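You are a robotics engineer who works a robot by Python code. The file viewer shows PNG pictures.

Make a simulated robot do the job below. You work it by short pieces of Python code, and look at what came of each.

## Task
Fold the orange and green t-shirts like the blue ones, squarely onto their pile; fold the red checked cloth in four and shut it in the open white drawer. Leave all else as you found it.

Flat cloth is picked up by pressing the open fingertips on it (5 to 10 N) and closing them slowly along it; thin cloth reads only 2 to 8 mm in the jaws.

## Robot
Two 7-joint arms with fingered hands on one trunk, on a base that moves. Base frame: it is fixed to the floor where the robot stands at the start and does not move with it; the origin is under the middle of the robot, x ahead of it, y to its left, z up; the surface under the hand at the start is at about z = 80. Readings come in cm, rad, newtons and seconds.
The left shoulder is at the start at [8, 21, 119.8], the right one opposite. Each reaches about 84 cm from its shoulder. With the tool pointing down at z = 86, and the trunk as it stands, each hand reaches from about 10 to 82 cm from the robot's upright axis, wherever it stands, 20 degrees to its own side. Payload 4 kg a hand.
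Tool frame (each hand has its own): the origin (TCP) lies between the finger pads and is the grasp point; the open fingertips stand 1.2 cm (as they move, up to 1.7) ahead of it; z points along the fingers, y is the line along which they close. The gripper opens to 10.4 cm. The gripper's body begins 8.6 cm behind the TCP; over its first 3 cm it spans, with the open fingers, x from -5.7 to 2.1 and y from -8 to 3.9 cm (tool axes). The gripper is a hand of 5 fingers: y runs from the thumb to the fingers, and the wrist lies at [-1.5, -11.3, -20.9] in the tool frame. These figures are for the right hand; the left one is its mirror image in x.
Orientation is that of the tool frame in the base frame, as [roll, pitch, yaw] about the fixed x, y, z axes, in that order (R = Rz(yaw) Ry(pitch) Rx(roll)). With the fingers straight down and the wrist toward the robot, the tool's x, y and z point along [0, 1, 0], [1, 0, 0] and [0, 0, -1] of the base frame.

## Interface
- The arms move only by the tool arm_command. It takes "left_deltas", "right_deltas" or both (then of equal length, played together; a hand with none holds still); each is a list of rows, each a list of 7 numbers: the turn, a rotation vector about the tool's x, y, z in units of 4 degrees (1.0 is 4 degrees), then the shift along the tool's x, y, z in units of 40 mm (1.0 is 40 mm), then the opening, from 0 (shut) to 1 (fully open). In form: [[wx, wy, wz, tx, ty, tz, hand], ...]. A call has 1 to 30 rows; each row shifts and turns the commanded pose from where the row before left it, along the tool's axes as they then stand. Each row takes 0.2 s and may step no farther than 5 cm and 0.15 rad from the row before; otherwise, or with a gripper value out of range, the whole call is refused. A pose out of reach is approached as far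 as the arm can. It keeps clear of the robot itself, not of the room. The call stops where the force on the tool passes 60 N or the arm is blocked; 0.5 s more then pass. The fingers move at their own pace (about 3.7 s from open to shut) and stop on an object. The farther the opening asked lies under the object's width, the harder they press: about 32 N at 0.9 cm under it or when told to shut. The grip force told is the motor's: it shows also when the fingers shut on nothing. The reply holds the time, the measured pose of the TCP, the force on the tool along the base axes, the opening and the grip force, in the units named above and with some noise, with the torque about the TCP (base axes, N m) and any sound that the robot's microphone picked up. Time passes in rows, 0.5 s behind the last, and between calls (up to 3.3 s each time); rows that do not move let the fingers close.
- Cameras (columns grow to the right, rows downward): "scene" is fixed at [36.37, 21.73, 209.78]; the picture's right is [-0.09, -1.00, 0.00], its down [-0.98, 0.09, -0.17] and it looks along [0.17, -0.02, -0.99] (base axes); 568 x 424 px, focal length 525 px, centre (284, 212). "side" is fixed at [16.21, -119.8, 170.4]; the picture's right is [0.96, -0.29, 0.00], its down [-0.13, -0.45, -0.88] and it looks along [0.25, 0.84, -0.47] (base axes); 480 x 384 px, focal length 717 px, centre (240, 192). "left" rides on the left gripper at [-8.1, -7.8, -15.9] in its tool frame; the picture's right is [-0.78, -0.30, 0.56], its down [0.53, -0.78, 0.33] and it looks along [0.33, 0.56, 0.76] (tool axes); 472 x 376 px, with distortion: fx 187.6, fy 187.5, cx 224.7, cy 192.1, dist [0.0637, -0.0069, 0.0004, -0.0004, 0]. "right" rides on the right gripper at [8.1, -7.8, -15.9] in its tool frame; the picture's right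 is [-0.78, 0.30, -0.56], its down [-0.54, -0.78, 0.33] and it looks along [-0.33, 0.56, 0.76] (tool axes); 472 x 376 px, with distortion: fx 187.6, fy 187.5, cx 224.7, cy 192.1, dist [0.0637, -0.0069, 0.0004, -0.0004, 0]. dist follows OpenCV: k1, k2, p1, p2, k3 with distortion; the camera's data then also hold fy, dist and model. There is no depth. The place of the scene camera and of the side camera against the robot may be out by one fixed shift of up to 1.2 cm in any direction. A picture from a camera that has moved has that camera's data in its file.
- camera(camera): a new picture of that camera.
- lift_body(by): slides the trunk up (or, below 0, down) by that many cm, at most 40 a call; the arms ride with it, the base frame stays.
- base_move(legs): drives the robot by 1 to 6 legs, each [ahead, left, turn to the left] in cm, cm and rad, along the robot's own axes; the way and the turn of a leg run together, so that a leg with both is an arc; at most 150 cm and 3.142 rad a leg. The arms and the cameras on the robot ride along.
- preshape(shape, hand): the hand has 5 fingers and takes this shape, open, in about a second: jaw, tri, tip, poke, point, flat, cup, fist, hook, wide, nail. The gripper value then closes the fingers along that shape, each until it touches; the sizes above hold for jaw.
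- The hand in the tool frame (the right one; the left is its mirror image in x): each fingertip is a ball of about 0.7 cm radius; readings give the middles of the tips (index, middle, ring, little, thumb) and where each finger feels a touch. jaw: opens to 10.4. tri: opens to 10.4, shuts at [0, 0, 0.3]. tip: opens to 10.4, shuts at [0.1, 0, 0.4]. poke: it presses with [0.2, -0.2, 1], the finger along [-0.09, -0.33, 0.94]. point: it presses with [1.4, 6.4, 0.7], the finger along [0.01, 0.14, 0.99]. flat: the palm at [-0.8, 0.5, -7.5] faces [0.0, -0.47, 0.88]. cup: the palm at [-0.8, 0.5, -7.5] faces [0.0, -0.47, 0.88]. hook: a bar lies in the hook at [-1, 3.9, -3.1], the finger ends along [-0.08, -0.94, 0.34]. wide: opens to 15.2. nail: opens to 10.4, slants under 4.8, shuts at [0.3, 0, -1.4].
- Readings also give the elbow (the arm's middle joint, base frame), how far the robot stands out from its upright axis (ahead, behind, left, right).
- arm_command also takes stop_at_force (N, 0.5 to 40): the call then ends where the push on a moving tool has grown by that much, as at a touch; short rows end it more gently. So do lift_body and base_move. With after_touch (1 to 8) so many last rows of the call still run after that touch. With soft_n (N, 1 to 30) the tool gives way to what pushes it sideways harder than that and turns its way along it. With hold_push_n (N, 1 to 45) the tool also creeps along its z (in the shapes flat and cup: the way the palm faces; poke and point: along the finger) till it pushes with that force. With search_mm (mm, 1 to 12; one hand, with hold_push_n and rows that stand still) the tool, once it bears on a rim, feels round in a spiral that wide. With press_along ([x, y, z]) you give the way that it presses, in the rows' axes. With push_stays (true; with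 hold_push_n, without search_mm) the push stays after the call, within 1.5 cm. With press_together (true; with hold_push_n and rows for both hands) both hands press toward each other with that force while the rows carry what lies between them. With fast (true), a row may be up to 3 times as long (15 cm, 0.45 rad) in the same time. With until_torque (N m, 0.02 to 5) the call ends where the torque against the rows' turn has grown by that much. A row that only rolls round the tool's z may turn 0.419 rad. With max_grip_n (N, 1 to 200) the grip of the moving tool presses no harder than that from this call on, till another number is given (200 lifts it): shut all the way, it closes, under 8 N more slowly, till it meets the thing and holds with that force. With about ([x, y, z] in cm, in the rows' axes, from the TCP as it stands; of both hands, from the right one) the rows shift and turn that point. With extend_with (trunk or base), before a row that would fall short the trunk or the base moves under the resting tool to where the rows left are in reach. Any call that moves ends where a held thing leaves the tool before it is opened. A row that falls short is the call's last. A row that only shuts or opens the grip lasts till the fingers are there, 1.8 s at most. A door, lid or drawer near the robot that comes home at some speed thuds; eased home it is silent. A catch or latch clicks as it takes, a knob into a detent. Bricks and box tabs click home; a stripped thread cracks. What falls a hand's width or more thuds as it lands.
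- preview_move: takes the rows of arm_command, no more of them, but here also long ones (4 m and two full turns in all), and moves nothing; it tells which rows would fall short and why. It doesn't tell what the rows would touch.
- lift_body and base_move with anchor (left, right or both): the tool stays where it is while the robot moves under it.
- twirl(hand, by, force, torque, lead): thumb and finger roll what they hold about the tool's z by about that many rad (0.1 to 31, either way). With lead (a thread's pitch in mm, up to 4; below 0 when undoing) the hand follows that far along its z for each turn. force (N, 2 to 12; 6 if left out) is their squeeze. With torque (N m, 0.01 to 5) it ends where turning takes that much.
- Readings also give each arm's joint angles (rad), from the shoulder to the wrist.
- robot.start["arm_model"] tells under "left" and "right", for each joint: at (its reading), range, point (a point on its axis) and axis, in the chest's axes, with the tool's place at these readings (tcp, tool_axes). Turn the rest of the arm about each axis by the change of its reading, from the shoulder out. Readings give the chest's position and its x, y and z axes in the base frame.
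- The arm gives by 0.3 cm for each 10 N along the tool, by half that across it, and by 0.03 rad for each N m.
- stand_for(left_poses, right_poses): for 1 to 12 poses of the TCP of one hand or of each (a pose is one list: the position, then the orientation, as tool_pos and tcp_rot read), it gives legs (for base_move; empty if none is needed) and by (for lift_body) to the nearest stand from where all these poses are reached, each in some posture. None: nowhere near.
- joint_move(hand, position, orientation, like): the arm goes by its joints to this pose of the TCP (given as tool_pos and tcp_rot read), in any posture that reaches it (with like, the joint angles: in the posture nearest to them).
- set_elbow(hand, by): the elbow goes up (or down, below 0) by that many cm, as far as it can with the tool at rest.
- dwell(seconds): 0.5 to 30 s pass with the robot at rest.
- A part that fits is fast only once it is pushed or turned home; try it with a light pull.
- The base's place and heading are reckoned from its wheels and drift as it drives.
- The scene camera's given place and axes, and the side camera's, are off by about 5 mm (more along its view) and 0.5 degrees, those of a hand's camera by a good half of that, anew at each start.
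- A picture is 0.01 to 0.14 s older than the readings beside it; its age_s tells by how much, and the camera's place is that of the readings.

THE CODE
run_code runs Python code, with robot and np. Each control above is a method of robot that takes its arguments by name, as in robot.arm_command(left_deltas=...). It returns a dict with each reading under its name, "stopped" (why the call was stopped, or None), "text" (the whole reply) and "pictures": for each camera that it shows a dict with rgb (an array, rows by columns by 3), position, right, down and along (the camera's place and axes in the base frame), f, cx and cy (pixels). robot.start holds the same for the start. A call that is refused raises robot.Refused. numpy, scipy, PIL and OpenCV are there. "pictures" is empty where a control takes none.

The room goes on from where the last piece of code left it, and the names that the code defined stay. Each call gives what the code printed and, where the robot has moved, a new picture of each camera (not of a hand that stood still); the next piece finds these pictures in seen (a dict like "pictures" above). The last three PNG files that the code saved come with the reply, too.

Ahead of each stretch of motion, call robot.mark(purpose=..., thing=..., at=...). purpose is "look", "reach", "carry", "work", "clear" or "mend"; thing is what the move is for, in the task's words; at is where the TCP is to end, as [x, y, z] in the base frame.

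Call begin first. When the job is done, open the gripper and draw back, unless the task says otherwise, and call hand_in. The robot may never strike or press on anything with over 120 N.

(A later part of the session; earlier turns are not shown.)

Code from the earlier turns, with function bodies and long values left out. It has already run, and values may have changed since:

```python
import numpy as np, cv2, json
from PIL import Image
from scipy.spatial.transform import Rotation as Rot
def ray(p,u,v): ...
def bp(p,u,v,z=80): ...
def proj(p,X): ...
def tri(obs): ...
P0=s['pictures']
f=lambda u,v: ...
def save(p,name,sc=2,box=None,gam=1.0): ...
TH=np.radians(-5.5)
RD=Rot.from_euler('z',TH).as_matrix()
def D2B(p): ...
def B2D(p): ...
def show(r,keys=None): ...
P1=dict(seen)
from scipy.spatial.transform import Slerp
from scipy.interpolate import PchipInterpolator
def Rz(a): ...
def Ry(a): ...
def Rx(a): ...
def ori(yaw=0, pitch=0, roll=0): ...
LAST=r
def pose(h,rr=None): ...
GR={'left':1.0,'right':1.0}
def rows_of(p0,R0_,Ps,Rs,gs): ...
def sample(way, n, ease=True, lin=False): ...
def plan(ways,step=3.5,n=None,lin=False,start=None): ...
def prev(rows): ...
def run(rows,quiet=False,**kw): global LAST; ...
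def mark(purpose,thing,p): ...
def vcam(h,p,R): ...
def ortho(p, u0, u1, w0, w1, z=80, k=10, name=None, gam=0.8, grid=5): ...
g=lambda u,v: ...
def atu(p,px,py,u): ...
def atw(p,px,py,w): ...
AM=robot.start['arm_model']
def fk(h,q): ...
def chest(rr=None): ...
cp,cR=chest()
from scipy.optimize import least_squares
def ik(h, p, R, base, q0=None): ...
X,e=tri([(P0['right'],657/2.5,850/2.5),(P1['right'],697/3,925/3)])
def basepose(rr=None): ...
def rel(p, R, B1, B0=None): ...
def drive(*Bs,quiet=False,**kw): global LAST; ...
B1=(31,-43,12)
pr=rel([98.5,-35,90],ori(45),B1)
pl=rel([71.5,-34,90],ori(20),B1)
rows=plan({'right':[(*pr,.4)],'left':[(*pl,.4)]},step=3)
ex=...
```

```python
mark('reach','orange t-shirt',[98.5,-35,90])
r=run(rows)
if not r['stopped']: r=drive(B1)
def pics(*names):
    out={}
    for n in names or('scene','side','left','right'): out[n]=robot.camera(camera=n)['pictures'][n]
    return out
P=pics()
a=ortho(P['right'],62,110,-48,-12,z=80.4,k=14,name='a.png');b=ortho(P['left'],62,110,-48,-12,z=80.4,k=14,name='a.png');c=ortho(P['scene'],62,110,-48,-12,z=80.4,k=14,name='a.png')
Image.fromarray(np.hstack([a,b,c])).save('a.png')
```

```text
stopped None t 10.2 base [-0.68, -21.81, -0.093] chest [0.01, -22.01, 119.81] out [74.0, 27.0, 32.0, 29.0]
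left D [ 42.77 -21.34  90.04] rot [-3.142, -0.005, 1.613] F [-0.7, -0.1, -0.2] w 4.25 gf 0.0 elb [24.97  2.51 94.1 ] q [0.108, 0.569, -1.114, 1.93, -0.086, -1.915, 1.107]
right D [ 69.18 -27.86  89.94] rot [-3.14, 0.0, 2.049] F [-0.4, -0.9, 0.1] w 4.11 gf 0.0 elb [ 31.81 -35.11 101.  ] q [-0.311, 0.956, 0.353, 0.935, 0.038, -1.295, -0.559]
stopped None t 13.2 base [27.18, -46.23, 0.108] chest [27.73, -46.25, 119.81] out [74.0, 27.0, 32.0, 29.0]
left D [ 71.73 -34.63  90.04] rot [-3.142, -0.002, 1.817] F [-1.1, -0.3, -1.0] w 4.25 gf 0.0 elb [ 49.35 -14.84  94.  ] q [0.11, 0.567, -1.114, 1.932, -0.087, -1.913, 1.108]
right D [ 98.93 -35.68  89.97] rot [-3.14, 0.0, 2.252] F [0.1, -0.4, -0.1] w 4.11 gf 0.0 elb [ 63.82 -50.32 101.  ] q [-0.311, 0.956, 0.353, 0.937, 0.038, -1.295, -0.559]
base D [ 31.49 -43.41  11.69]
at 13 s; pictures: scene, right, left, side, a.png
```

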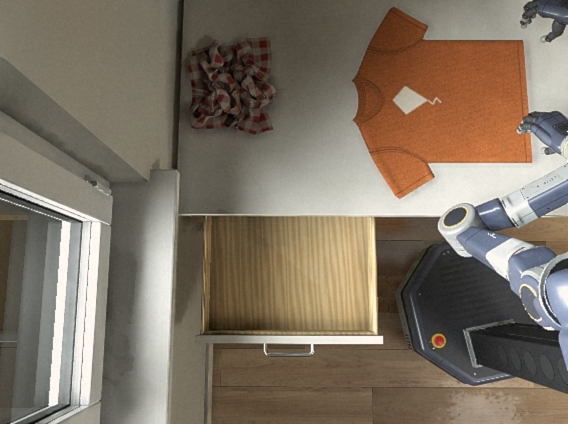

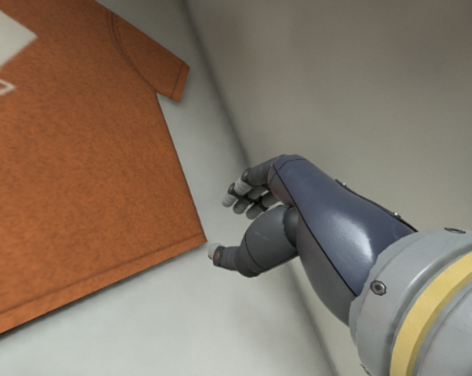

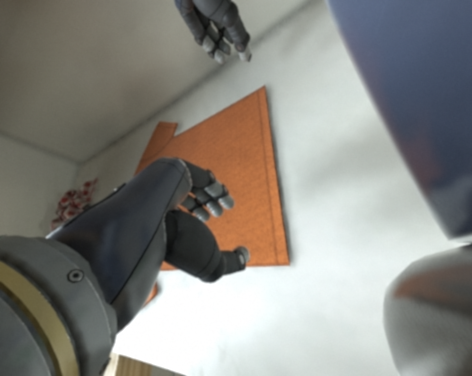

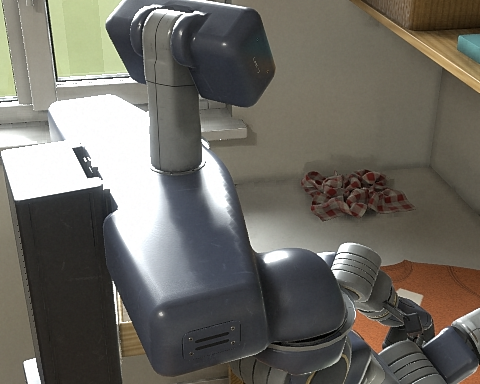

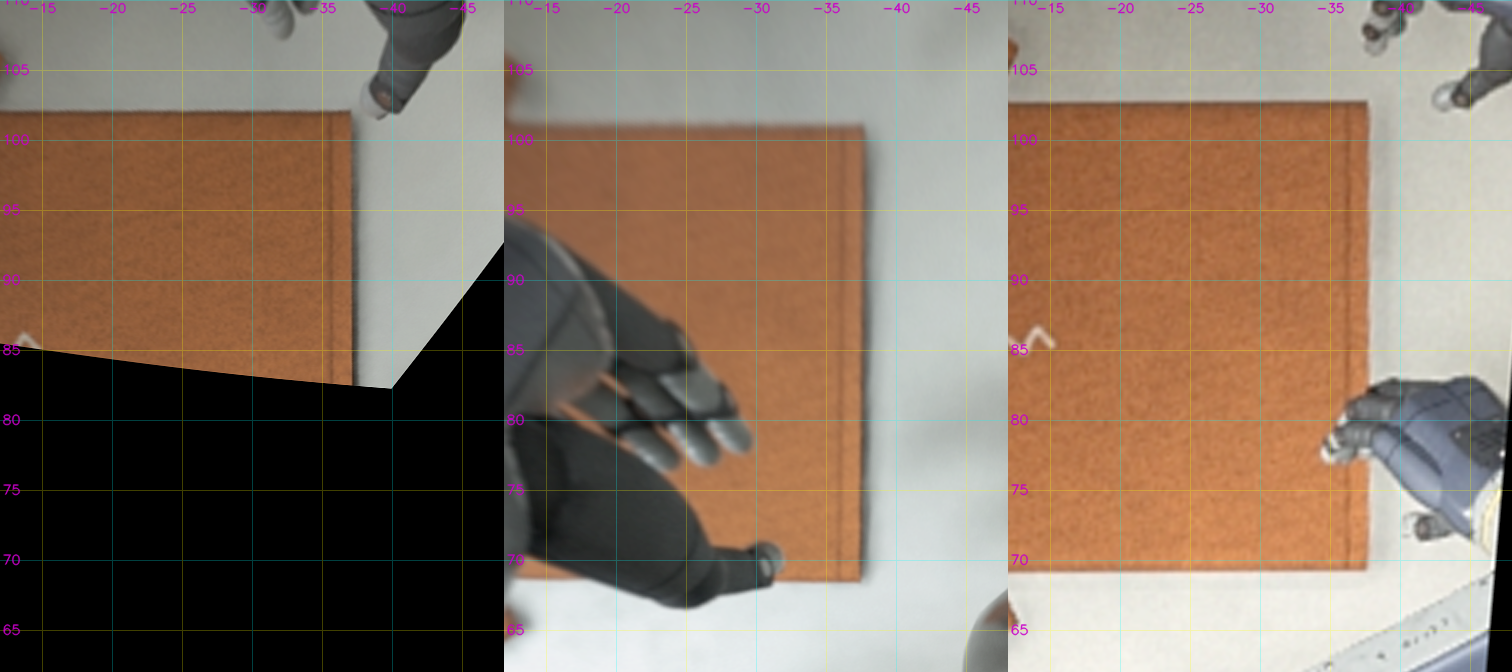

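```python
mark('reach','orange t-shirt',[99.2,-34.4,81.5])
r=run(plan({'right':[([99.2,-34.4,82.8],ori(45))],'left':[([72.3,-35,82.8],ori(20))]},step=2))
def still(hs,n,g0=None,g1=None):
    return {h:[[0,0,0,0,0,0,float(x)] for x in np.linspace(GR[h] if g0 is None else g0,GR[h] if g1 is None else g1,n+1)[1:]] for h in hs}
BOTH=('left','right')
r=run(still(BOTH,6),hold_push_n=7)
print(r['text'])
```

```text
stopped None t 14.6 base [27.18, -46.24, 0.108] chest [27.73, -46.25, 119.81] out [75.0, 27.0, 32.0, 29.0]
left D [ 72.33 -34.99  82.77] rot [-3.14, -0.003, 1.826] F [-0.6, -0.7, -0.4] w 4.25 gf 0.1 elb [ 44.76 -15.18  91.9 ] q [0.204, 0.403, -1.211, 1.794, -0.216, -1.674, 1.126]
right D [ 99.21 -34.38  82.75] rot [-3.136, -0.002, 2.262] F [-0.4, -1.9, 1.9] w 4.11 gf 0.1 elb [ 63.17 -50.88 100.  ] q [-0.304, 0.913, 0.353, 0.757, 0.066, -1.086, -0.595]
stopped None t 16.1 base [27.18, -46.24, 0.108] chest [27.69, -46.26, 119.82] out [75.0, 27.0, 32.0, 29.0]
left D [ 72.32 -35.01  81.3 ] rot [3.14, -0.002, 1.826] F [-0.2, 0.4, 2.7] w 4.26 gf 0.0 elb [ 43.78 -15.38  91.6 ] q [0.225, 0.368, -1.229, 1.765, -0.248, -1.623, 1.129]
right D [ 99.14 -34.36  81.87] rot [-3.136, -0.002, 2.262] F [0.2, -1.1, 1.4] w 4.11 gf 0.0 elb [ 63.08 -50.99  99.8 ] q [-0.304, 0.906, 0.353, 0.74, 0.072, -1.061, -0.6]
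clock: 16.1
left_tool_pos: [68.63, -41.78, 81.3]
left_tcp_rot: [3.14, -0.002, 1.826]
left_force: [-0.2, 0.4, 2.7]
left_mean force: [-0.71, -0.44, 0.45]
left_moment: [0.04, -0.08, 0.04]
left_grip_width: 4.26
left_grasp_force: 0.0
left_shape: jaw
left_fingertips: [[-0.62, 2.8, 0.42], [1.07, 2.77, 0.45], [2.74, 2.84, -0.07], [4.31, 2.96, -1.19], [0.03, -2.94, 0.32]]
left_joint angles: [0.225, 0.368, -1.229, 1.765, -0.248, -1.623, 1.129]
left_elbow: [42.1, -19.5, 91.6]
right_tool_pos: [95.39, -43.7, 81.87]
right_tcp_rot: [-3.136, -0.002, 2.262]
right_force: [0.2, -1.1, 1.4]
right_mean force: [-0.22, -1.58, 1.59]
right_moment: [0.05, -0.3, 0.14]
right_grip_width: 4.11
right_grasp_force: 0.0
right_shape: jaw
right_fingertips: [[0.62, 2.74, 0.39], [-1.05, 2.79, 0.26], [-2.74, 2.91, 0.04], [-4.3, 3.05, -1.17], [-0.07, -2.78, 0.22]]
right_joint angles: [-0.304, 0.906, 0.353, 0.74, 0.072, -1.061, -0.6]
right_elbow: [57.9, -56.8, 99.8]
left joints allow a turn about the tool's z of: [3.491, -0.349]
right joints allow a turn about the tool's z of: [0.873, -0.524]
trunk travel left (down, up): [-57.3, 26.7]
robot x, y, heading: [27.18, -46.24, 0.108]
stands out: [75.0, 27.0, 32.0, 29.0]
chest position: [27.69, -46.26, 119.82]
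chest axes: [[0.9943, 0.1065, -0.0024], [-0.1065, 0.9943, -0.0001], [0.0024, 0.0004, 1.0]]
at 16 s; pictures: scene, right, left, side
```

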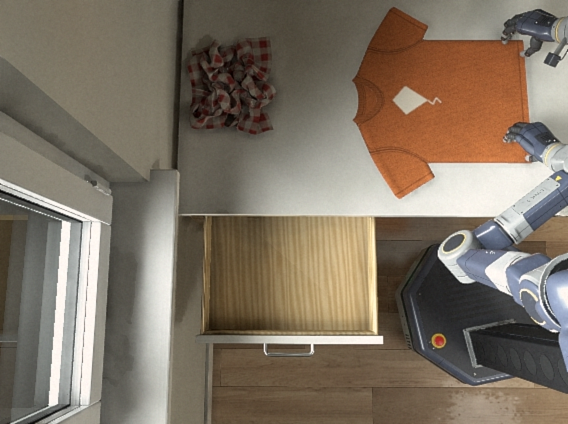

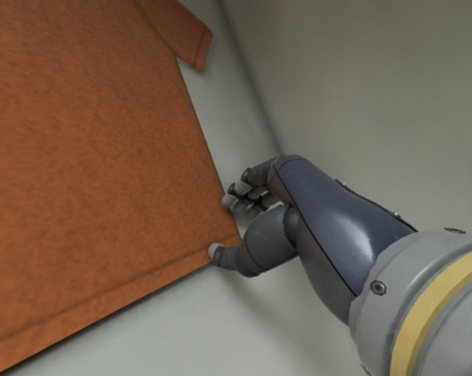

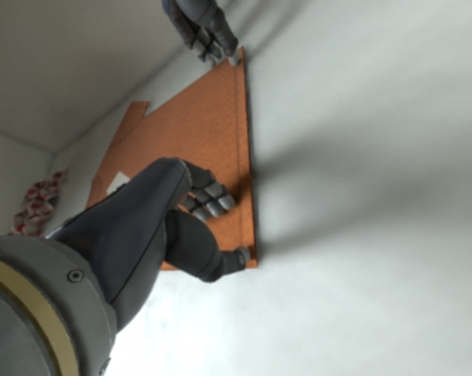

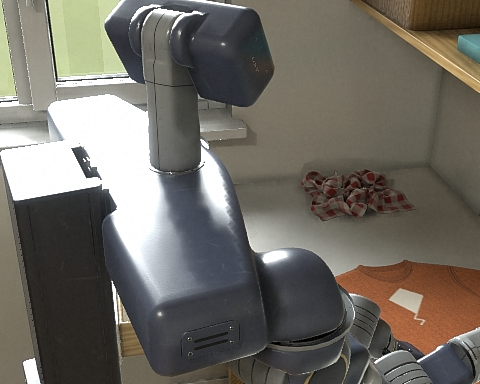

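```python
a=still(BOTH,8);b=still(BOTH,12,.4,0);c=still(BOTH,3,0,0)
r=run({h:a[h]+b[h]+c[h] for h in BOTH},hold_push_n=7)
print([l for l in r['text'].split('\n') if 'touch' in l or 'tips' in l])
def handzoom(P,name='a.png',sc=4,box=(150,120,310,310),gam=.7):
    ims=[]
    for h in BOTH:
        if h in P:
            a=(np.asarray(P[h]['rgb'])/255.)**gam*255
            im=Image.fromarray(a.astype(np.uint8)).crop(box);ims.append(np.asarray(im.resize((im.width*sc,im.height*sc),Image.BICUBIC)))
    Image.fromarray(np.hstack(ims)).save(name)
P=pics('left','right');handzoom(P)
```

```text
stopped stopped in row 22 (right hand): the held thing left the tool; the commanded pose is now the measured one t 26.0 base [27.18, -46.24, 0.108] chest [27.56, -46.29, 119.82] out [73.0, 27.0, 32.0, 29.0]
left D [ 72.28 -34.98  81.27] rot [3.135, 0.002, 1.826] F [0.3, -0.8, 2.0] w 0.34 gf 32.6 elb [ 43.48 -15.4   91.5 ] q [0.234, 0.358, -1.229, 1.765, -0.258, -1.611, 1.124]
right D [ 99.28 -34.34  81.24] rot [3.138, 0.0, 2.26] F [-0.7, -0.6, 7.8] w 0.0 gf 3.4 elb [ 63.09 -51.09  99.8 ] q [-0.298, 0.904, 0.351, 0.714, 0.079, -1.03, -0.609]
['left_fingertips: [[-0.76, 0.91, 0.38], [1.17, 0.78, 0.27], [2.71, 0.48, 0.07], [4.25, 0.57, -1.22], [0.06, -0.17, 0.0]]', 'right_fingertips: [[0.7, 0.5, 0.41], [-1.23, 0.39, 0.54], [-2.81, -0.04, -0.07], [-4.3, 0.17, -1.16], [-0.03, 1.12, -0.23]]']
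at 26 s; pictures: scene, right, left, side, a.png
```

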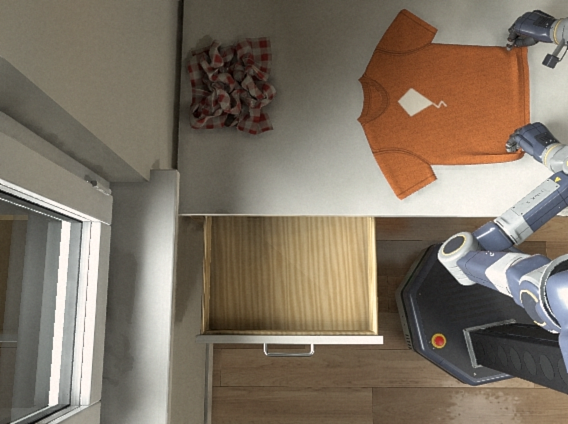

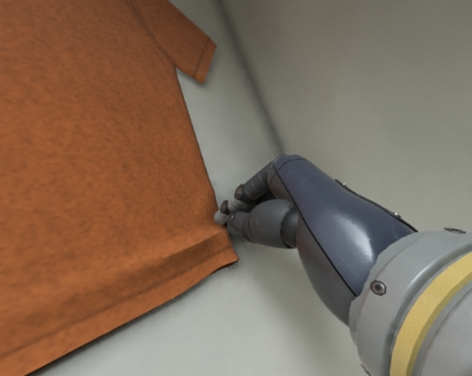

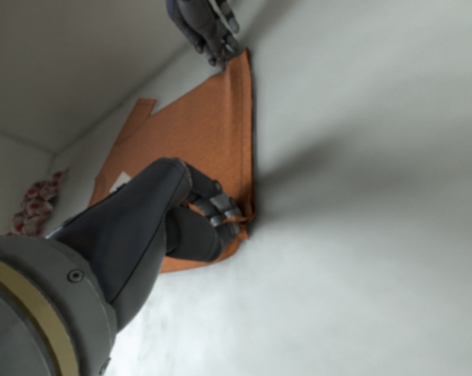

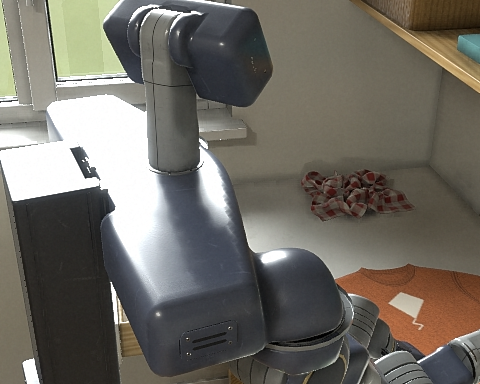

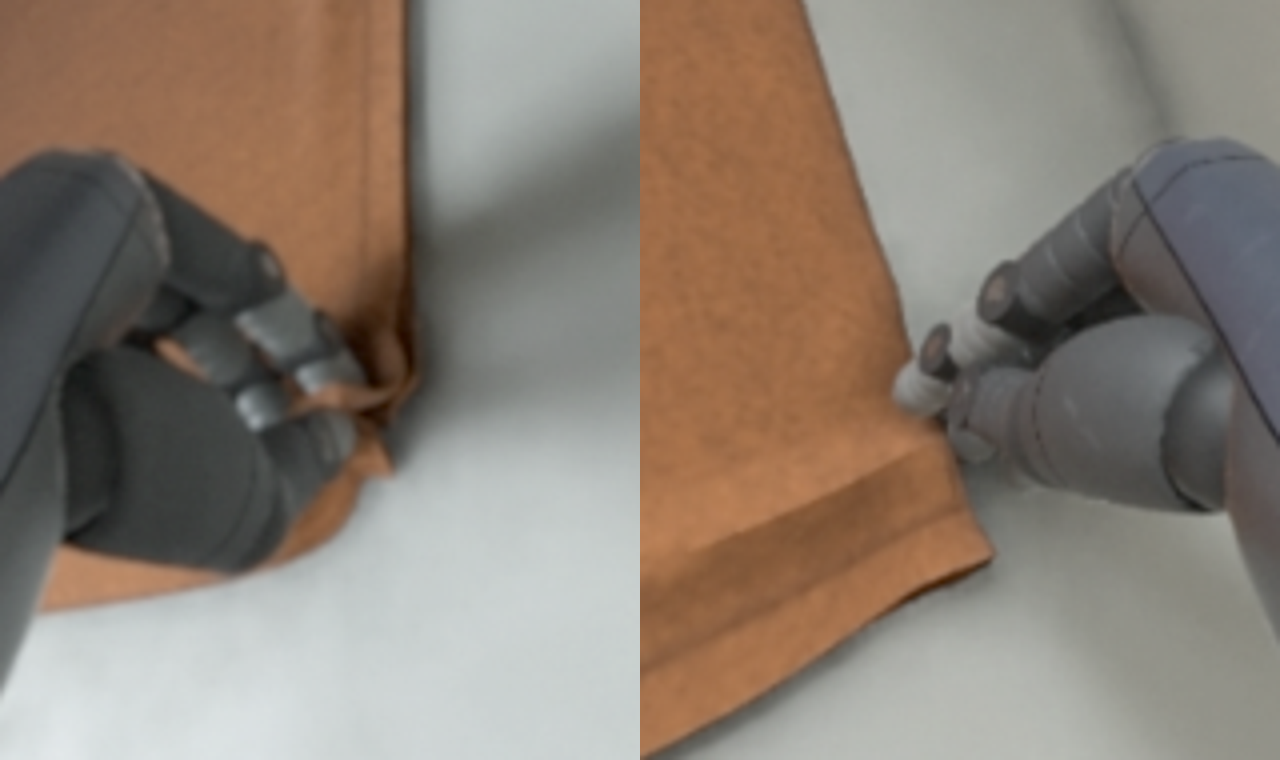

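```python
P=pics()
def multi(P,cams,box,z=80.4,k=14,name='a.png',gam=.8,vert=False):
    ims=[ortho(P[c],*box,z=z,k=k,name=name,gam=gam) for c in cams]
    Image.fromarray((np.vstack if vert else np.hstack)(ims)).save(name)
multi(P,['right','left','scene'],(85,110,-45,-20),k=20)
```

```text
at 29 s; pictures: a.png
```

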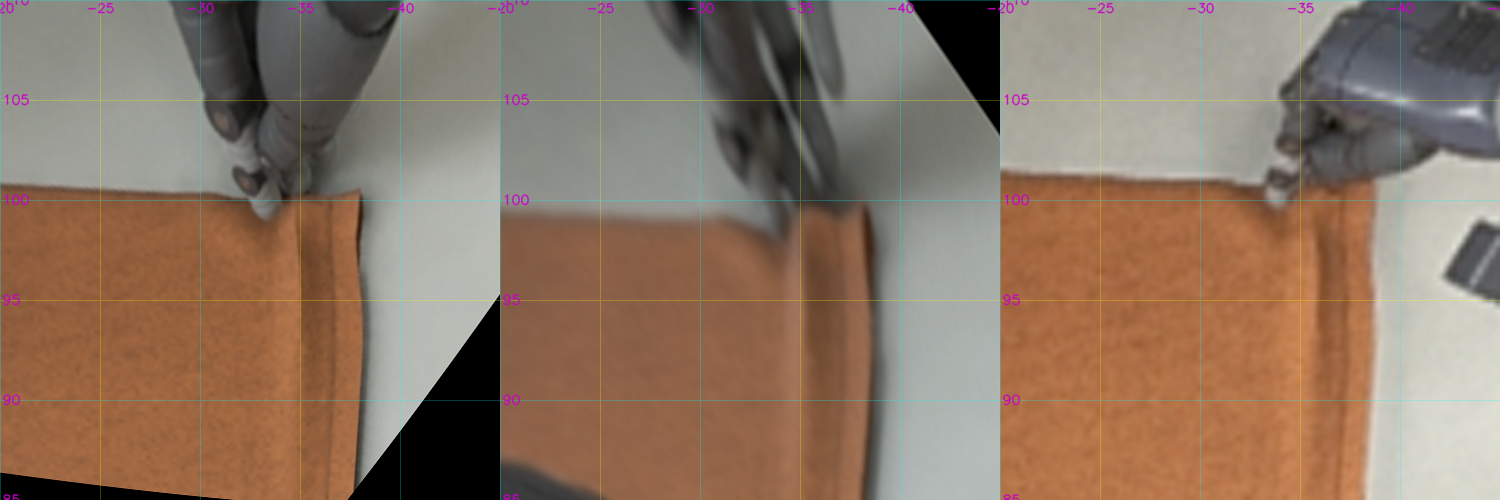

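```python
GR['left']=0;GR['right']=0
mark('mend','orange t-shirt',[96.6,-34.1,81.3])
rows=plan({'right':[([99.2,-34.3,83.8],ori(47),.1),([97,-34.1,84.2],ori(68,2.5),.42),([96.6,-34.1,82.2],ori(70,2.5),.42)]},step=2.2);prev(rows)
r=run(rows)
r=run(still(['right'],9),hold_push_n=8)
print([l for l in r['text'].split('\n') if 'touch' in l or 'tips' in l])
P=pics('left','right');handzoom(P)
```

```text
every row is in reach
right fingertips at the last pose, as now bent (base frame): [[92.3, -42.5, 81.4], [93.9, -43.4, 81.3], [95.4, -44.3, 81.8], [96.7, -44.8, 83.0], [93.5, -41.9, 82.1]]
stopped None t 31.1 base [27.18, -46.23, 0.108] chest [27.71, -46.26, 119.81] out [72.0, 27.0, 32.0, 29.0]
left D [ 72.37 -35.01  81.3 ] rot [3.138, 0.002, 1.826] F [-0.3, -0.5, 1.8] w 0.23 gf 32.4 elb [ 43.58 -15.39  91.5 ] q [0.227, 0.361, -1.227, 1.766, -0.255, -1.616, 1.126]
right D [ 96.53 -34.04  81.75] rot [3.096, -0.002, 2.697] F [-0.6, 0.3, 1.4] w 4.37 gf 0.0 elb [ 64.1 -52.2 100.2] q [-0.234, 0.923, 0.351, 0.684, 0.332, -1.225, -1.112]
stopped None t 33.3 base [27.18, -46.24, 0.108] chest [27.62, -46.27, 119.81] out [72.0, 27.0, 32.0, 29.0]
left D [ 72.35 -35.02  81.3 ] rot [3.136, 0.002, 1.826] F [0.1, -0.6, 1.5] w 0.23 gf 32.0 elb [ 43.68 -15.38  91.5 ] q [0.227, 0.363, -1.225, 1.765, -0.253, -1.614, 1.126]
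right D [ 96.62 -34.02  81.43] rot [3.1, 0.0, 2.695] F [-0.6, -0.5, 7.7] w 4.3 gf 0.1 elb [ 64.3  -52.18 100.3 ] q [-0.232, 0.929, 0.347, 0.663, 0.33, -1.21, -1.114]
['left_fingertips: [[-0.82, 0.89, 0.45], [1.06, 0.68, 0.28], [2.63, 0.24, 0.0], [4.24, 0.47, -1.18], [-0.17, -0.16, -0.03]]', 'right_fingertips: [[0.59, 2.96, 0.39], [-1.14, 2.83, 0.43], [-2.8, 2.95, -0.08], [-4.31, 3.06, -1.12], [-0.06, -2.94, 0.32]]']
at 33 s; pictures: scene, right, side, a.png
```

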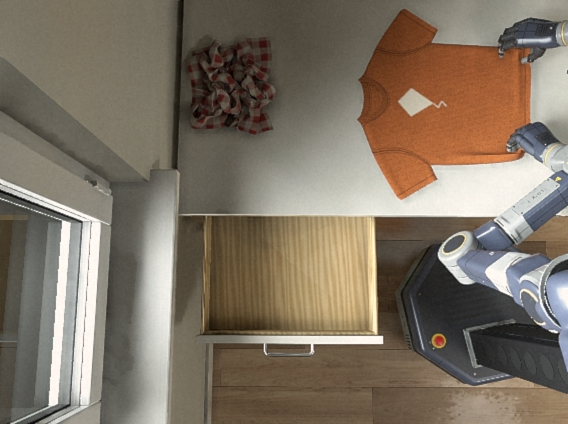

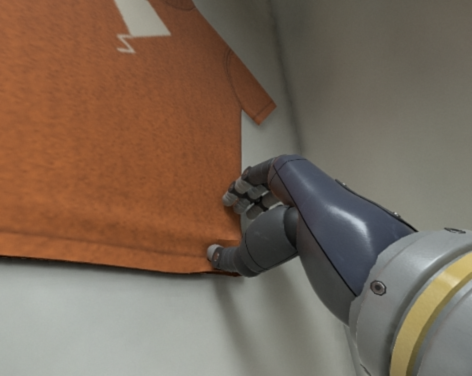

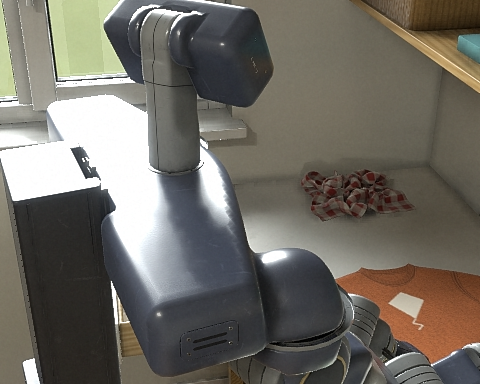

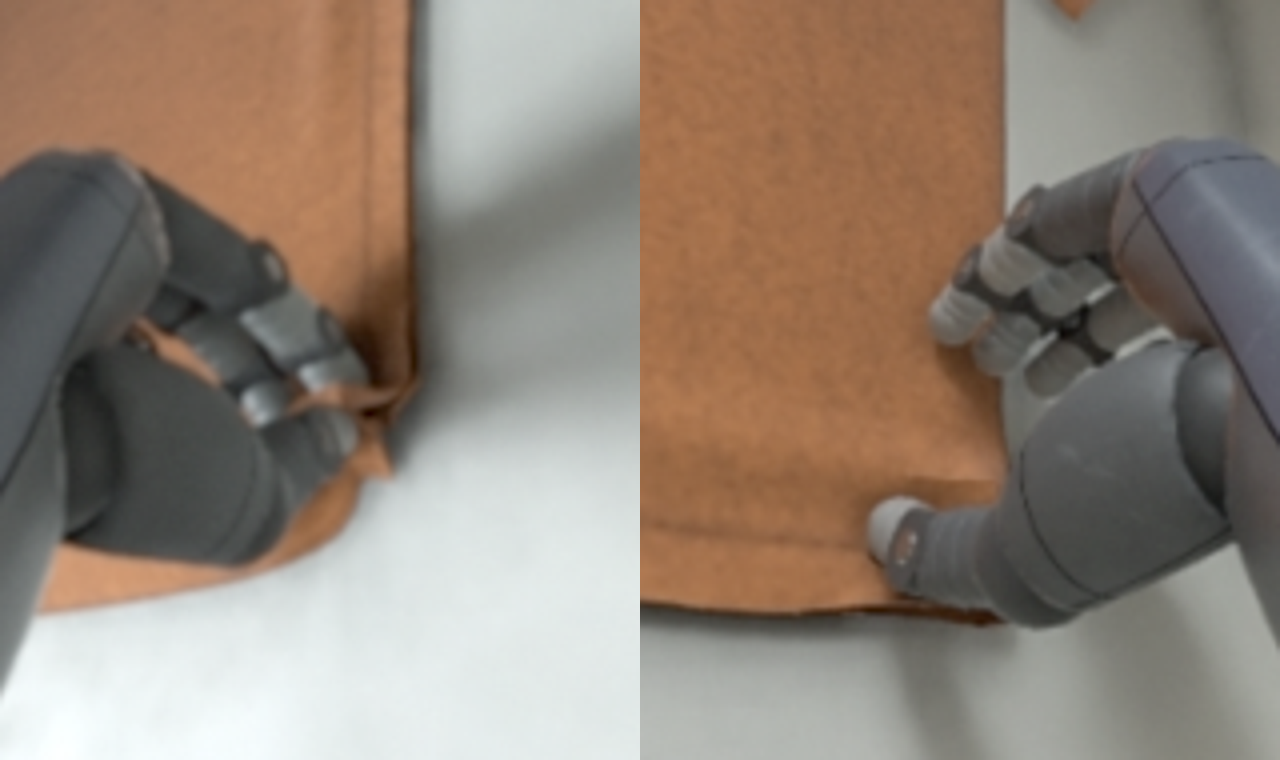

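```python
b=still(['right'],10,.42,0);c=still(['right'],2,0,0)
r=run({'right':b['right']+c['right']},hold_push_n=8)
def tips(r): print([l for l in r['text'].split('\n') if 'touch' in l or 'tips' in l])
tips(r)
P=pics('left','right');handzoom(P)
```

```text
stopped None t 37.5 base [27.18, -46.24, 0.108] chest [27.58, -46.27, 119.82] out [72.0, 27.0, 32.0, 29.0]
left D [ 72.33 -35.03  81.31] rot [3.136, 0.002, 1.826] F [0.2, -0.8, 1.6] w 0.23 gf 31.7 elb [ 43.68 -15.38  91.5 ] q [0.227, 0.363, -1.225, 1.763, -0.253, -1.614, 1.126]
right D [ 96.62 -33.97  81.13] rot [3.093, -0.002, 2.695] F [-2.0, 0.1, 8.7] w 0.82 gf 31.8 elb [ 64.3  -52.18 100.3 ] q [-0.23, 0.927, 0.351, 0.651, 0.337, -1.199, -1.124]
['left_fingertips: [[-0.82, 0.89, 0.45], [1.06, 0.68, 0.28], [2.63, 0.24, 0.0], [4.24, 0.47, -1.18], [-0.17, -0.16, -0.03]]', 'right_fingertips: [[0.35, 1.38, 0.54], [-1.14, 0.93, 0.28], [-2.79, 0.71, -0.04], [-4.33, 0.88, -1.26], [-0.1, 0.22, -0.14]]']
at 38 s; pictures: scene, right, side, a.png
```

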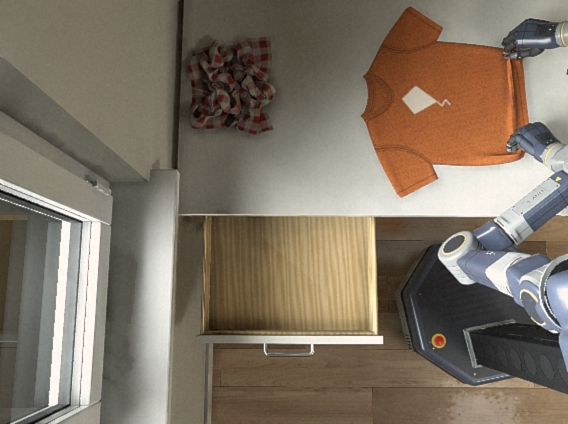

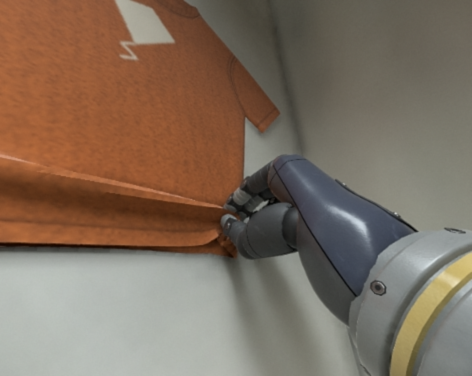

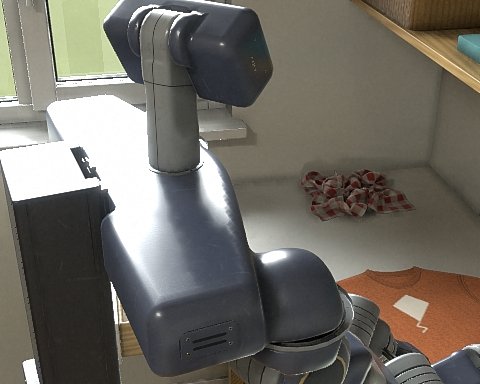

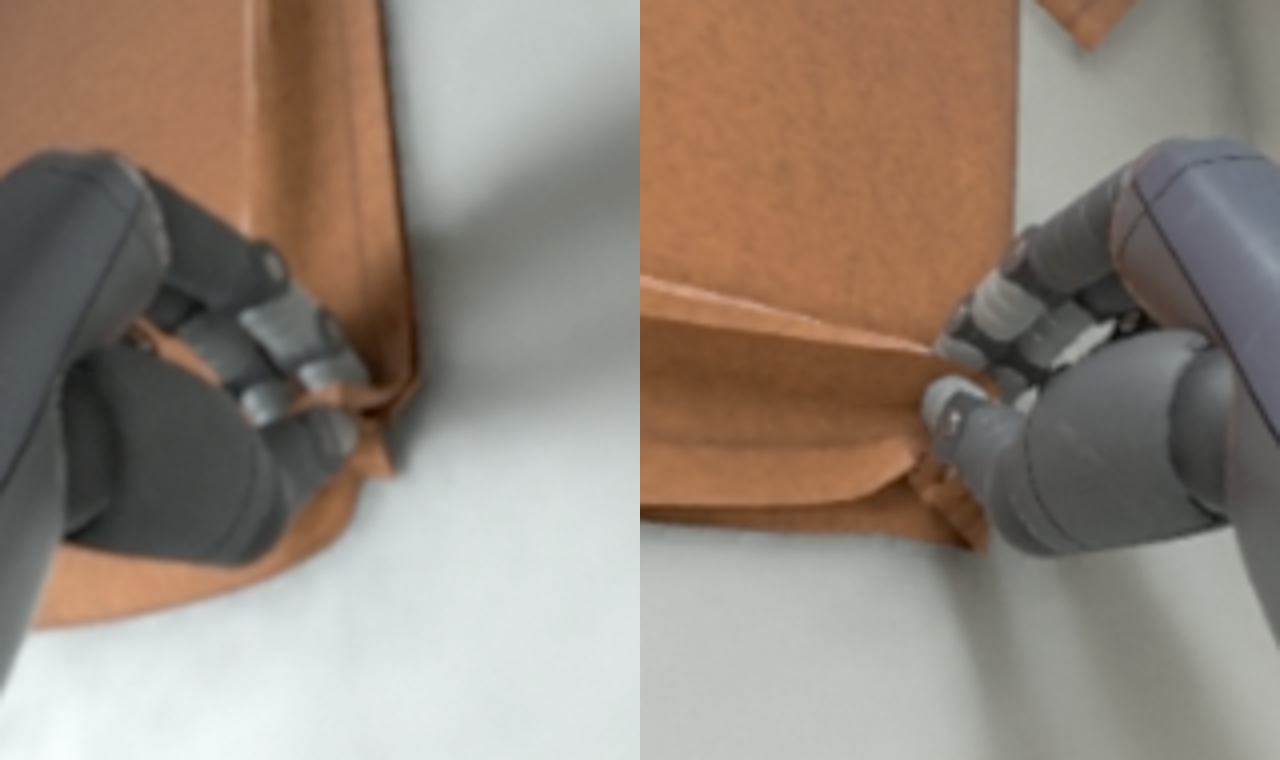

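```python
ways={'left':[([70.5,-31.5,90],ori(10,0)),([66.5,-27,101],ori(-5,10)),([67.5,-25,114],ori(-25,28))],
      'right':[([94,-37.5,90],ori(58,2)),([83.5,-44.5,101],ori(35,10)),([72.5,-48.9,114],ori(5,28))]}
def pairrows(cs,n,sep):
    # cs: list of (centre, line angle deg (left->right hand), Rleft, Rright, sep); keeps the spacing between the hands
    pl,Rl=pose('left');pr,Rr=pose('right');d=pr-pl
    C=[((pl+pr)/2,np.degrees(np.arctan2(d[1],d[0])),Rl,Rr,np.linalg.norm(d[:2]))]+[(np.array(c[0],float),c[1],c[2],c[3],c[4] if len(c)>4 else sep) for c in cs]
    V=np.array([np.r_[c[0],c[1],c[4]] for c in C]);dd=np.maximum(np.linalg.norm(np.diff(V[:,:3],axis=0),axis=1),np.abs(np.diff(V[:,3]))*.4)+1e-3;s_=np.r_[0,np.cumsum(dd)]
    v=np.minimum(1,np.minimum(np.arange(1,n+1),np.arange(n,0,-1))/3.0);ss=np.clip(np.cumsum(v)/v.sum()*s_[-1],0,s_[-1])
    Vi=PchipInterpolator(s_,V)(ss);e=np.stack([np.cos(np.radians(Vi[:,3])),np.sin(np.radians(Vi[:,3])),0*ss],1)*Vi[:,4:5]/2
    out={}
    for h,sg,k,(p0,R0_) in(('left',-1,2,(pl,Rl)),('right',1,3,(pr,Rr))):
        out[h]=rows_of(p0,R0_,Vi[:,:3]+sg*e,Slerp(s_,Rot.from_matrix([c[k] for c in C]))(ss).as_matrix(),[GR[h]]*n)
    return out
rows=pairrows([([82.5,-34,90],-12,ori(10),ori(58,2)),([76,-34.5,102],-45,ori(-8,12),ori(32,12)),([71,-35.5,116],-78.3,ori(-25,32),ori(5,32))],24,24.5)
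prev(rows)
b=(31.5,-43.4,11.7,119.8)
for h,p,R in[('left',[68.5,-23.5,116],ori(-25,32)),('right',[73.5,-47.5,116],ori(5,32))]:
    q,e,pts=ik(h,p,R,b);print(h,round(e,2),q,pts[3],pts[5])
```

```text
every row is in reach
left fingertips at the last pose, as now bent (base frame): [[66.4, -31.1, 116.0], [67.2, -29.4, 116.0], [67.6, -27.8, 116.1], [68.0, -26.2, 117.2], [65.8, -30.0, 115.9]]
right fingertips at the last pose, as now bent (base frame): [[70.1, -53.9, 116.1], [69.5, -55.3, 116.0], [69.2, -57.0, 116.1], [68.8, -58.4, 117.3], [68.8, -54.2, 116.1]]
left 0.0 [ 0.7   0.88 -0.42  2.36  1.1  -1.68  0.21] [47.86 -3.47 99.45] [ 50.37 -13.39 127.74]
right 0.0 [-0.81  0.84  0.12  2.43 -0.9  -1.95 -0.17] [ 54.43 -44.52  98.37] [ 53.   -50.8  127.74]
at 38 s; pictures: scene, side
```

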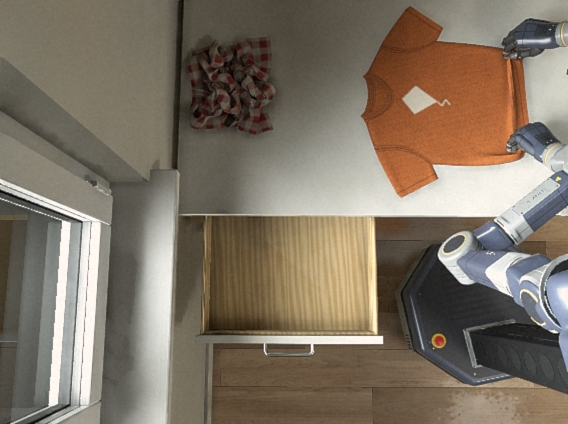

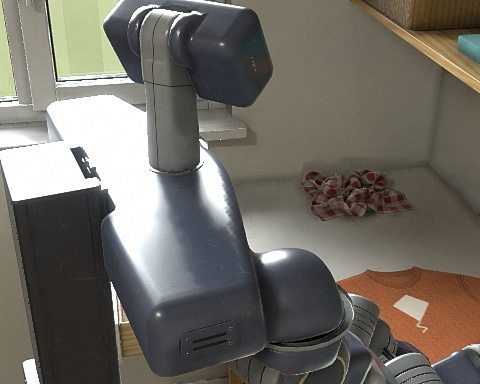

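```python
mark('work','orange t-shirt',[73.5,-47.5,116])
r=run(rows);tips(r)
```

```text
stopped None t 43.4 base [27.18, -46.24, 0.108] chest [27.62, -46.18, 119.85] out [44.0, 27.0, 43.0, 30.0]
left D [ 68.54 -23.48 115.87] rot [2.581, 0.002, 1.043] F [-1.0, -1.5, -0.1] w 0.06 gf 32.2 elb [48.25 -3.39 99.4 ] q [0.707, 0.883, -0.417, 2.386, 1.108, -1.689, 0.227]
right D [ 73.48 -47.28 115.72] rot [2.588, 0.009, 1.567] F [-0.1, 1.7, -1.2] w 0.25 gf 31.3 elb [ 54.41 -44.39  98.3 ] q [-0.824, 0.836, 0.108, 2.445, -0.922, -1.965, -0.176]
['left_fingertips: [[-0.8, 0.79, 0.4], [1.26, 0.61, 0.31], [2.75, 0.23, -0.09], [4.33, 0.35, -1.24], [-0.01, -0.02, 0.11]]', 'right_fingertips: [[0.87, 1.31, 0.51], [-1.13, 0.69, 0.31], [-2.74, 0.47, -0.02], [-4.19, 0.5, -1.22], [0.34, 0.39, -0.22]]']
at 44 s; pictures: scene, right, left, side
```

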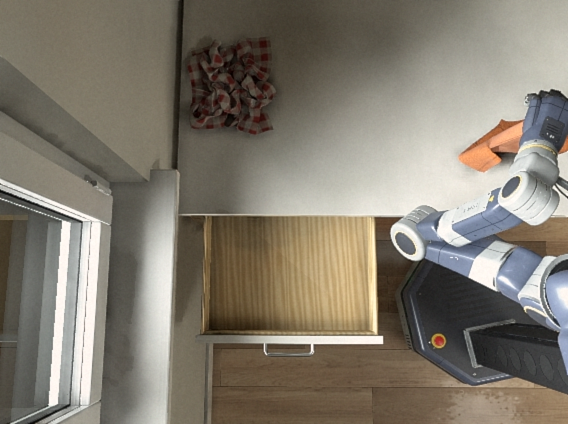

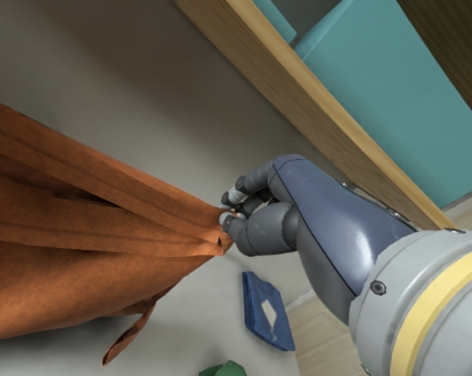

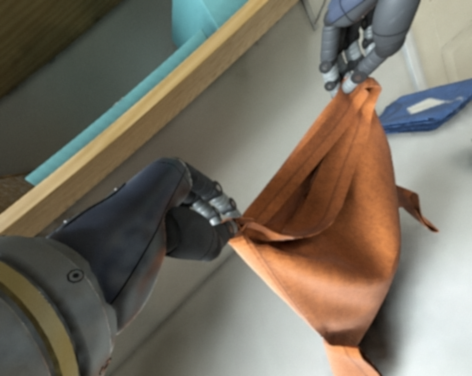

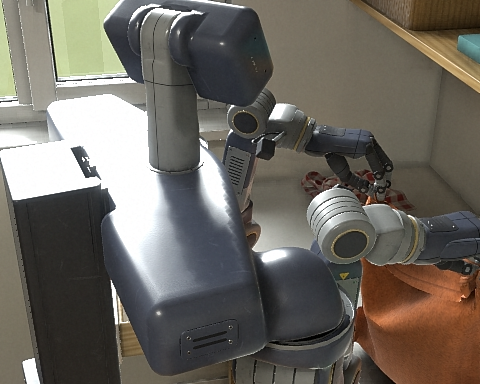

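```python
P3=dict(seen)
save(P3['left'],'a.png',4,(180,30,472,376),gam=.8)
save(P3['right'],'b.png',4,(0,90,320,376),gam=.7)
for u in(86,88,90,92): print(u,atu(P3['left'],10,238,u),atu(P3['left'],290,12,u),atu(P3['right'],185,15,u),atu(P3['right'],280,125,u))
```

```text
86 [ 86.     0.75 129.94] [ 86.   -55.57 127.74] [ 86.   -31.23 128.02] [ 86.   -47.85 126.99]
88 [ 88.     2.21 130.21] [ 88.   -57.36 127.89] [ 88.   -30.57 128.23] [ 88.   -48.37 127.13]
90 [ 90.     3.67 130.48] [ 90.   -59.16 128.03] [ 90.   -29.91 128.44] [ 90.   -48.88 127.26]
92 [ 92.     5.13 130.76] [ 92.   -60.96 128.18] [ 92.   -29.24 128.65] [ 92.  -49.4 127.4]
at 44 s; pictures: a.png, b.png
```

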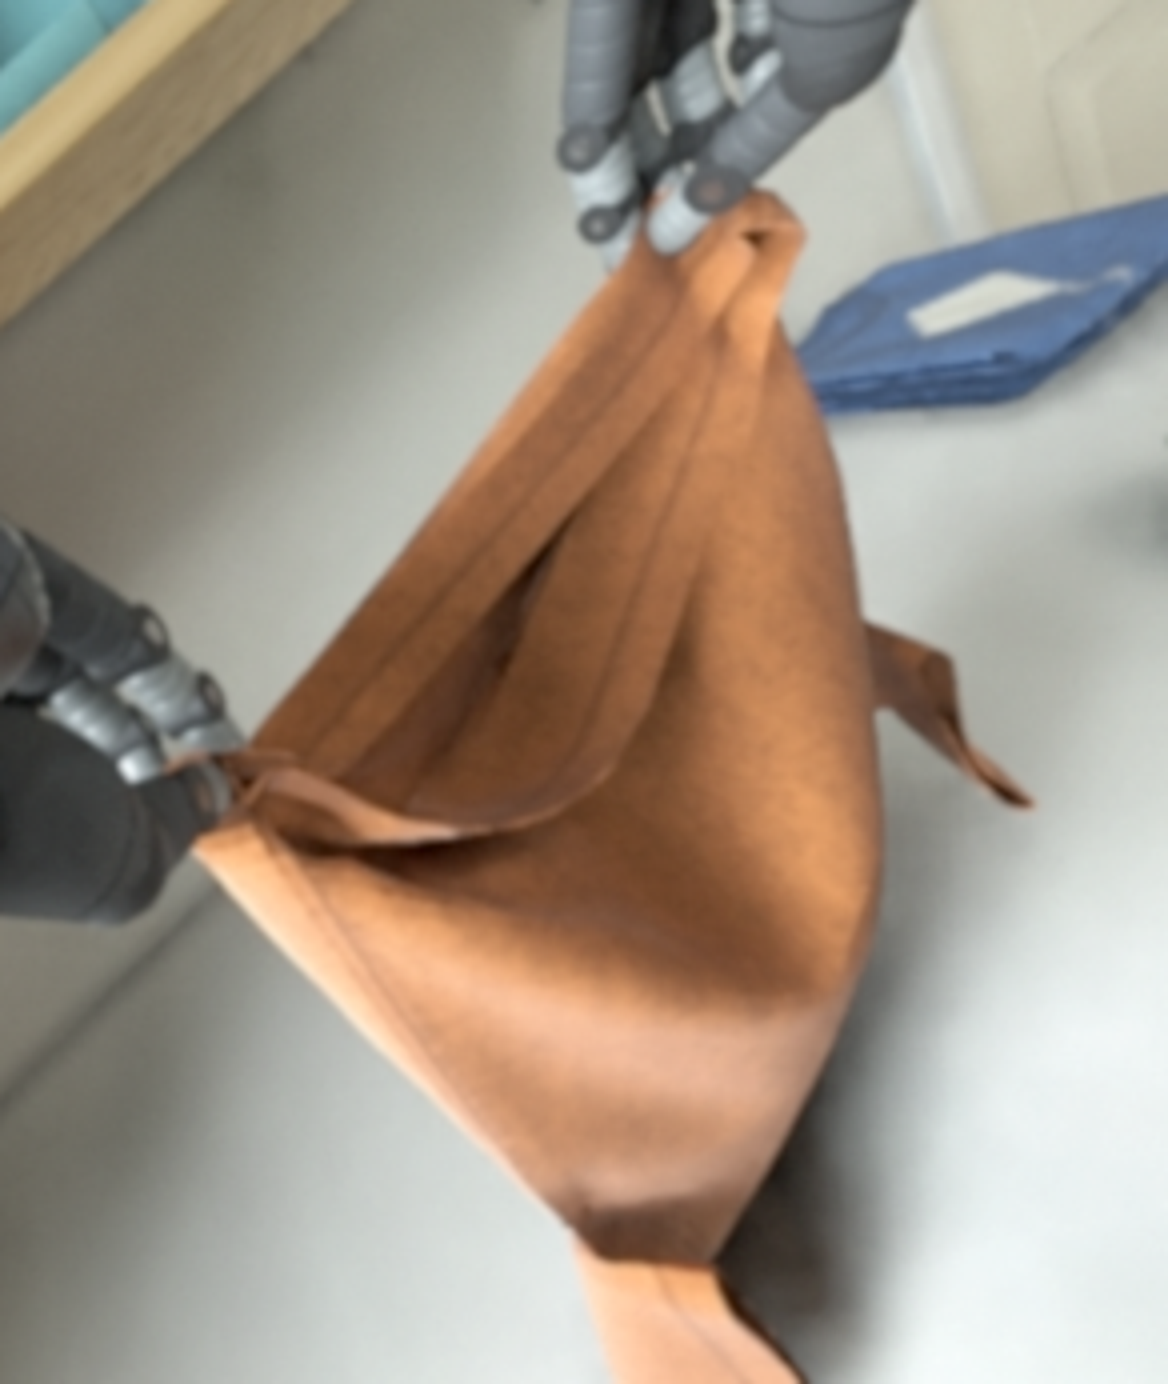

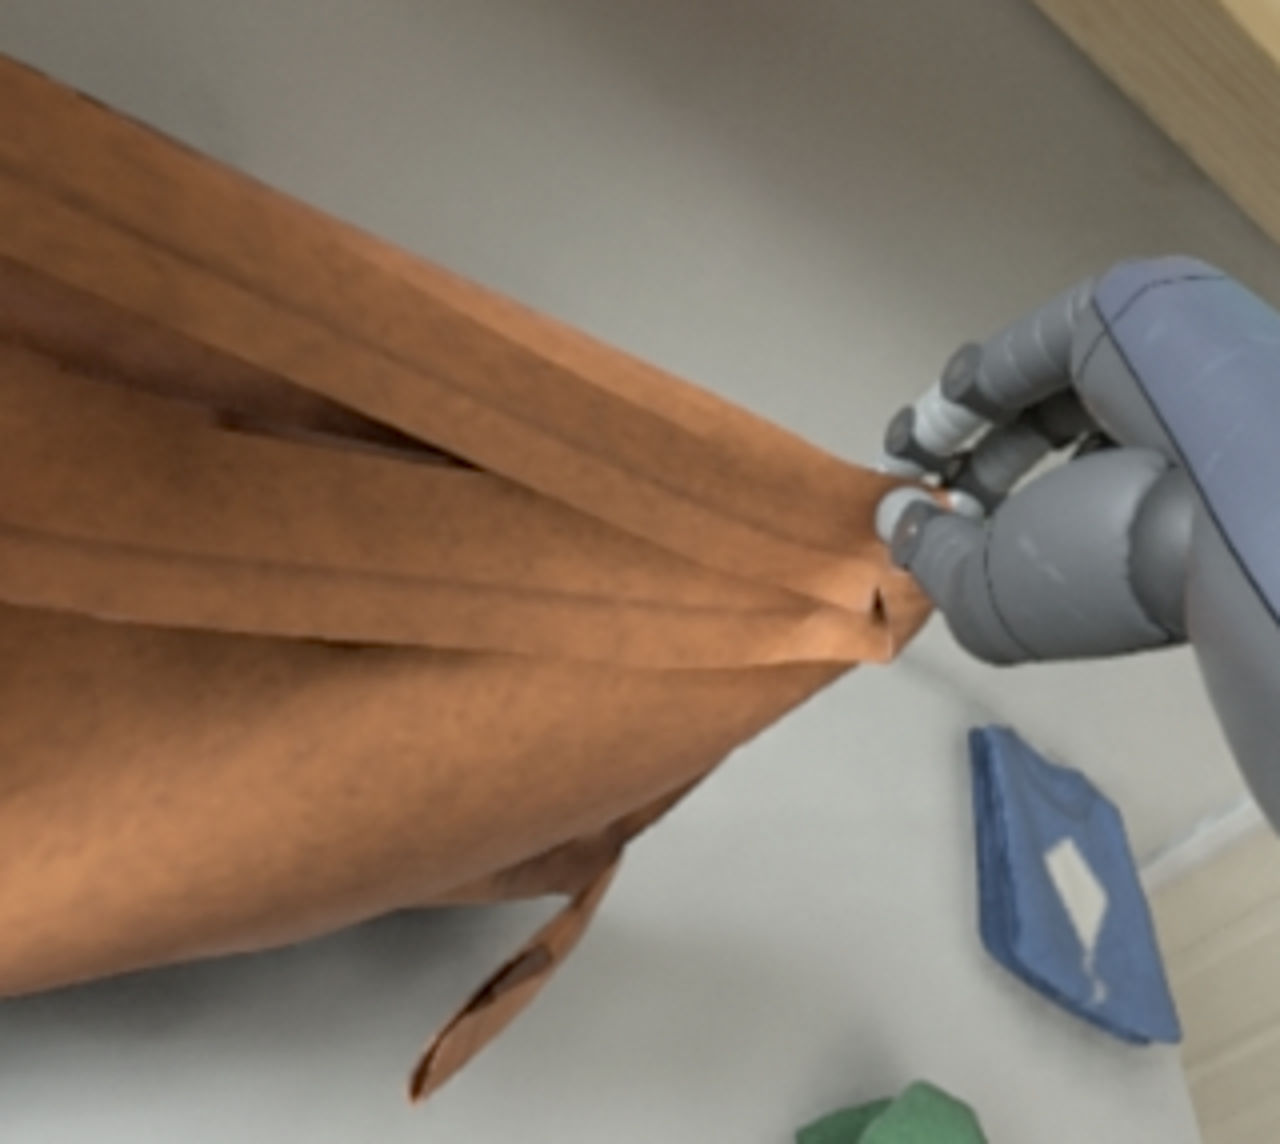

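```python
mark('work','orange t-shirt',[49,-34,116])
r=drive((9,-22,0));tips(r)
```

```text
stopped None t 46.1 base [6.76, -22.87, -0.095] chest [6.99, -22.56, 119.85] out [44.0, 27.0, 43.0, 30.0]
left D [ 48.97  -9.75 115.87] rot [2.581, 0.001, 0.839] F [-0.8, -0.1, -1.1] w 0.06 gf 31.7 elb [33.22 13.95 99.4 ] q [0.707, 0.883, -0.417, 2.386, 1.11, -1.689, 0.227]
right D [ 49.02 -34.07 115.75] rot [2.588, 0.009, 1.365] F [-0.4, 0.5, -0.2] w 0.24 gf 31.8 elb [ 30.97 -27.46  98.3 ] q [-0.822, 0.836, 0.108, 2.447, -0.922, -1.965, -0.178]
base D [  8.92 -22.12   0.06]
['left_fingertips: [[-0.8, 0.79, 0.4], [1.32, 0.66, 0.25], [2.75, 0.23, -0.09], [4.33, 0.35, -1.24], [-0.01, -0.02, 0.11]]', 'right_fingertips: [[0.87, 1.31, 0.51], [-1.13, 0.69, 0.31], [-2.74, 0.47, -0.02], [-4.19, 0.5, -1.22], [0.34, 0.39, -0.22]]']
at 46 s; pictures: scene, right, left, side
```

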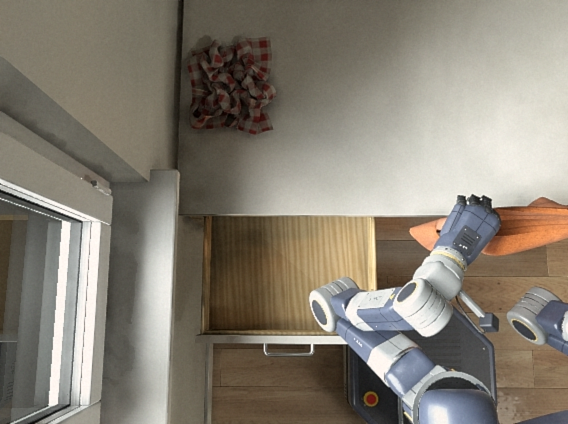

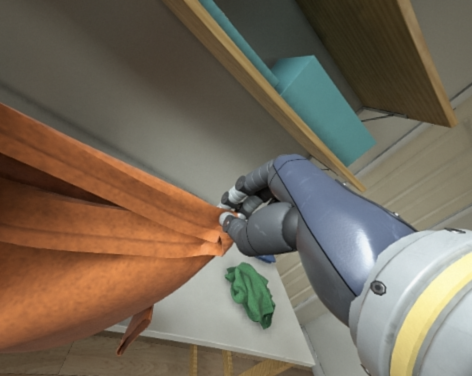

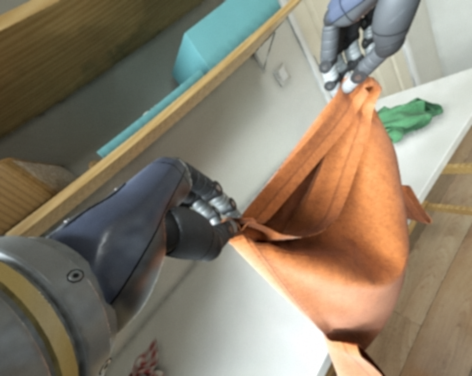

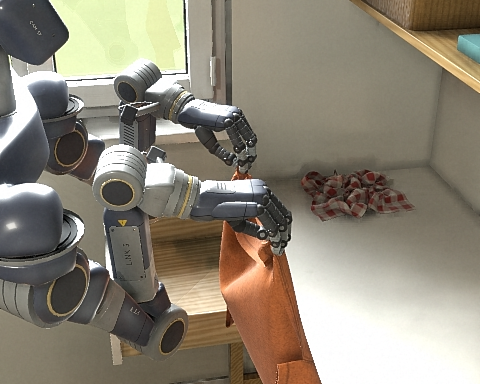

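```python
P4=pics()
save(P4['scene'],'a.png',7,(390,170,568,290))
save(P4['left'],'b.png',5,(270,150,472,376),gam=.8)
save(P4['right'],'c.png',5,(0,230,240,376),gam=.7)
```

```text
at 50 s; pictures: a.png, b.png, c.png
```

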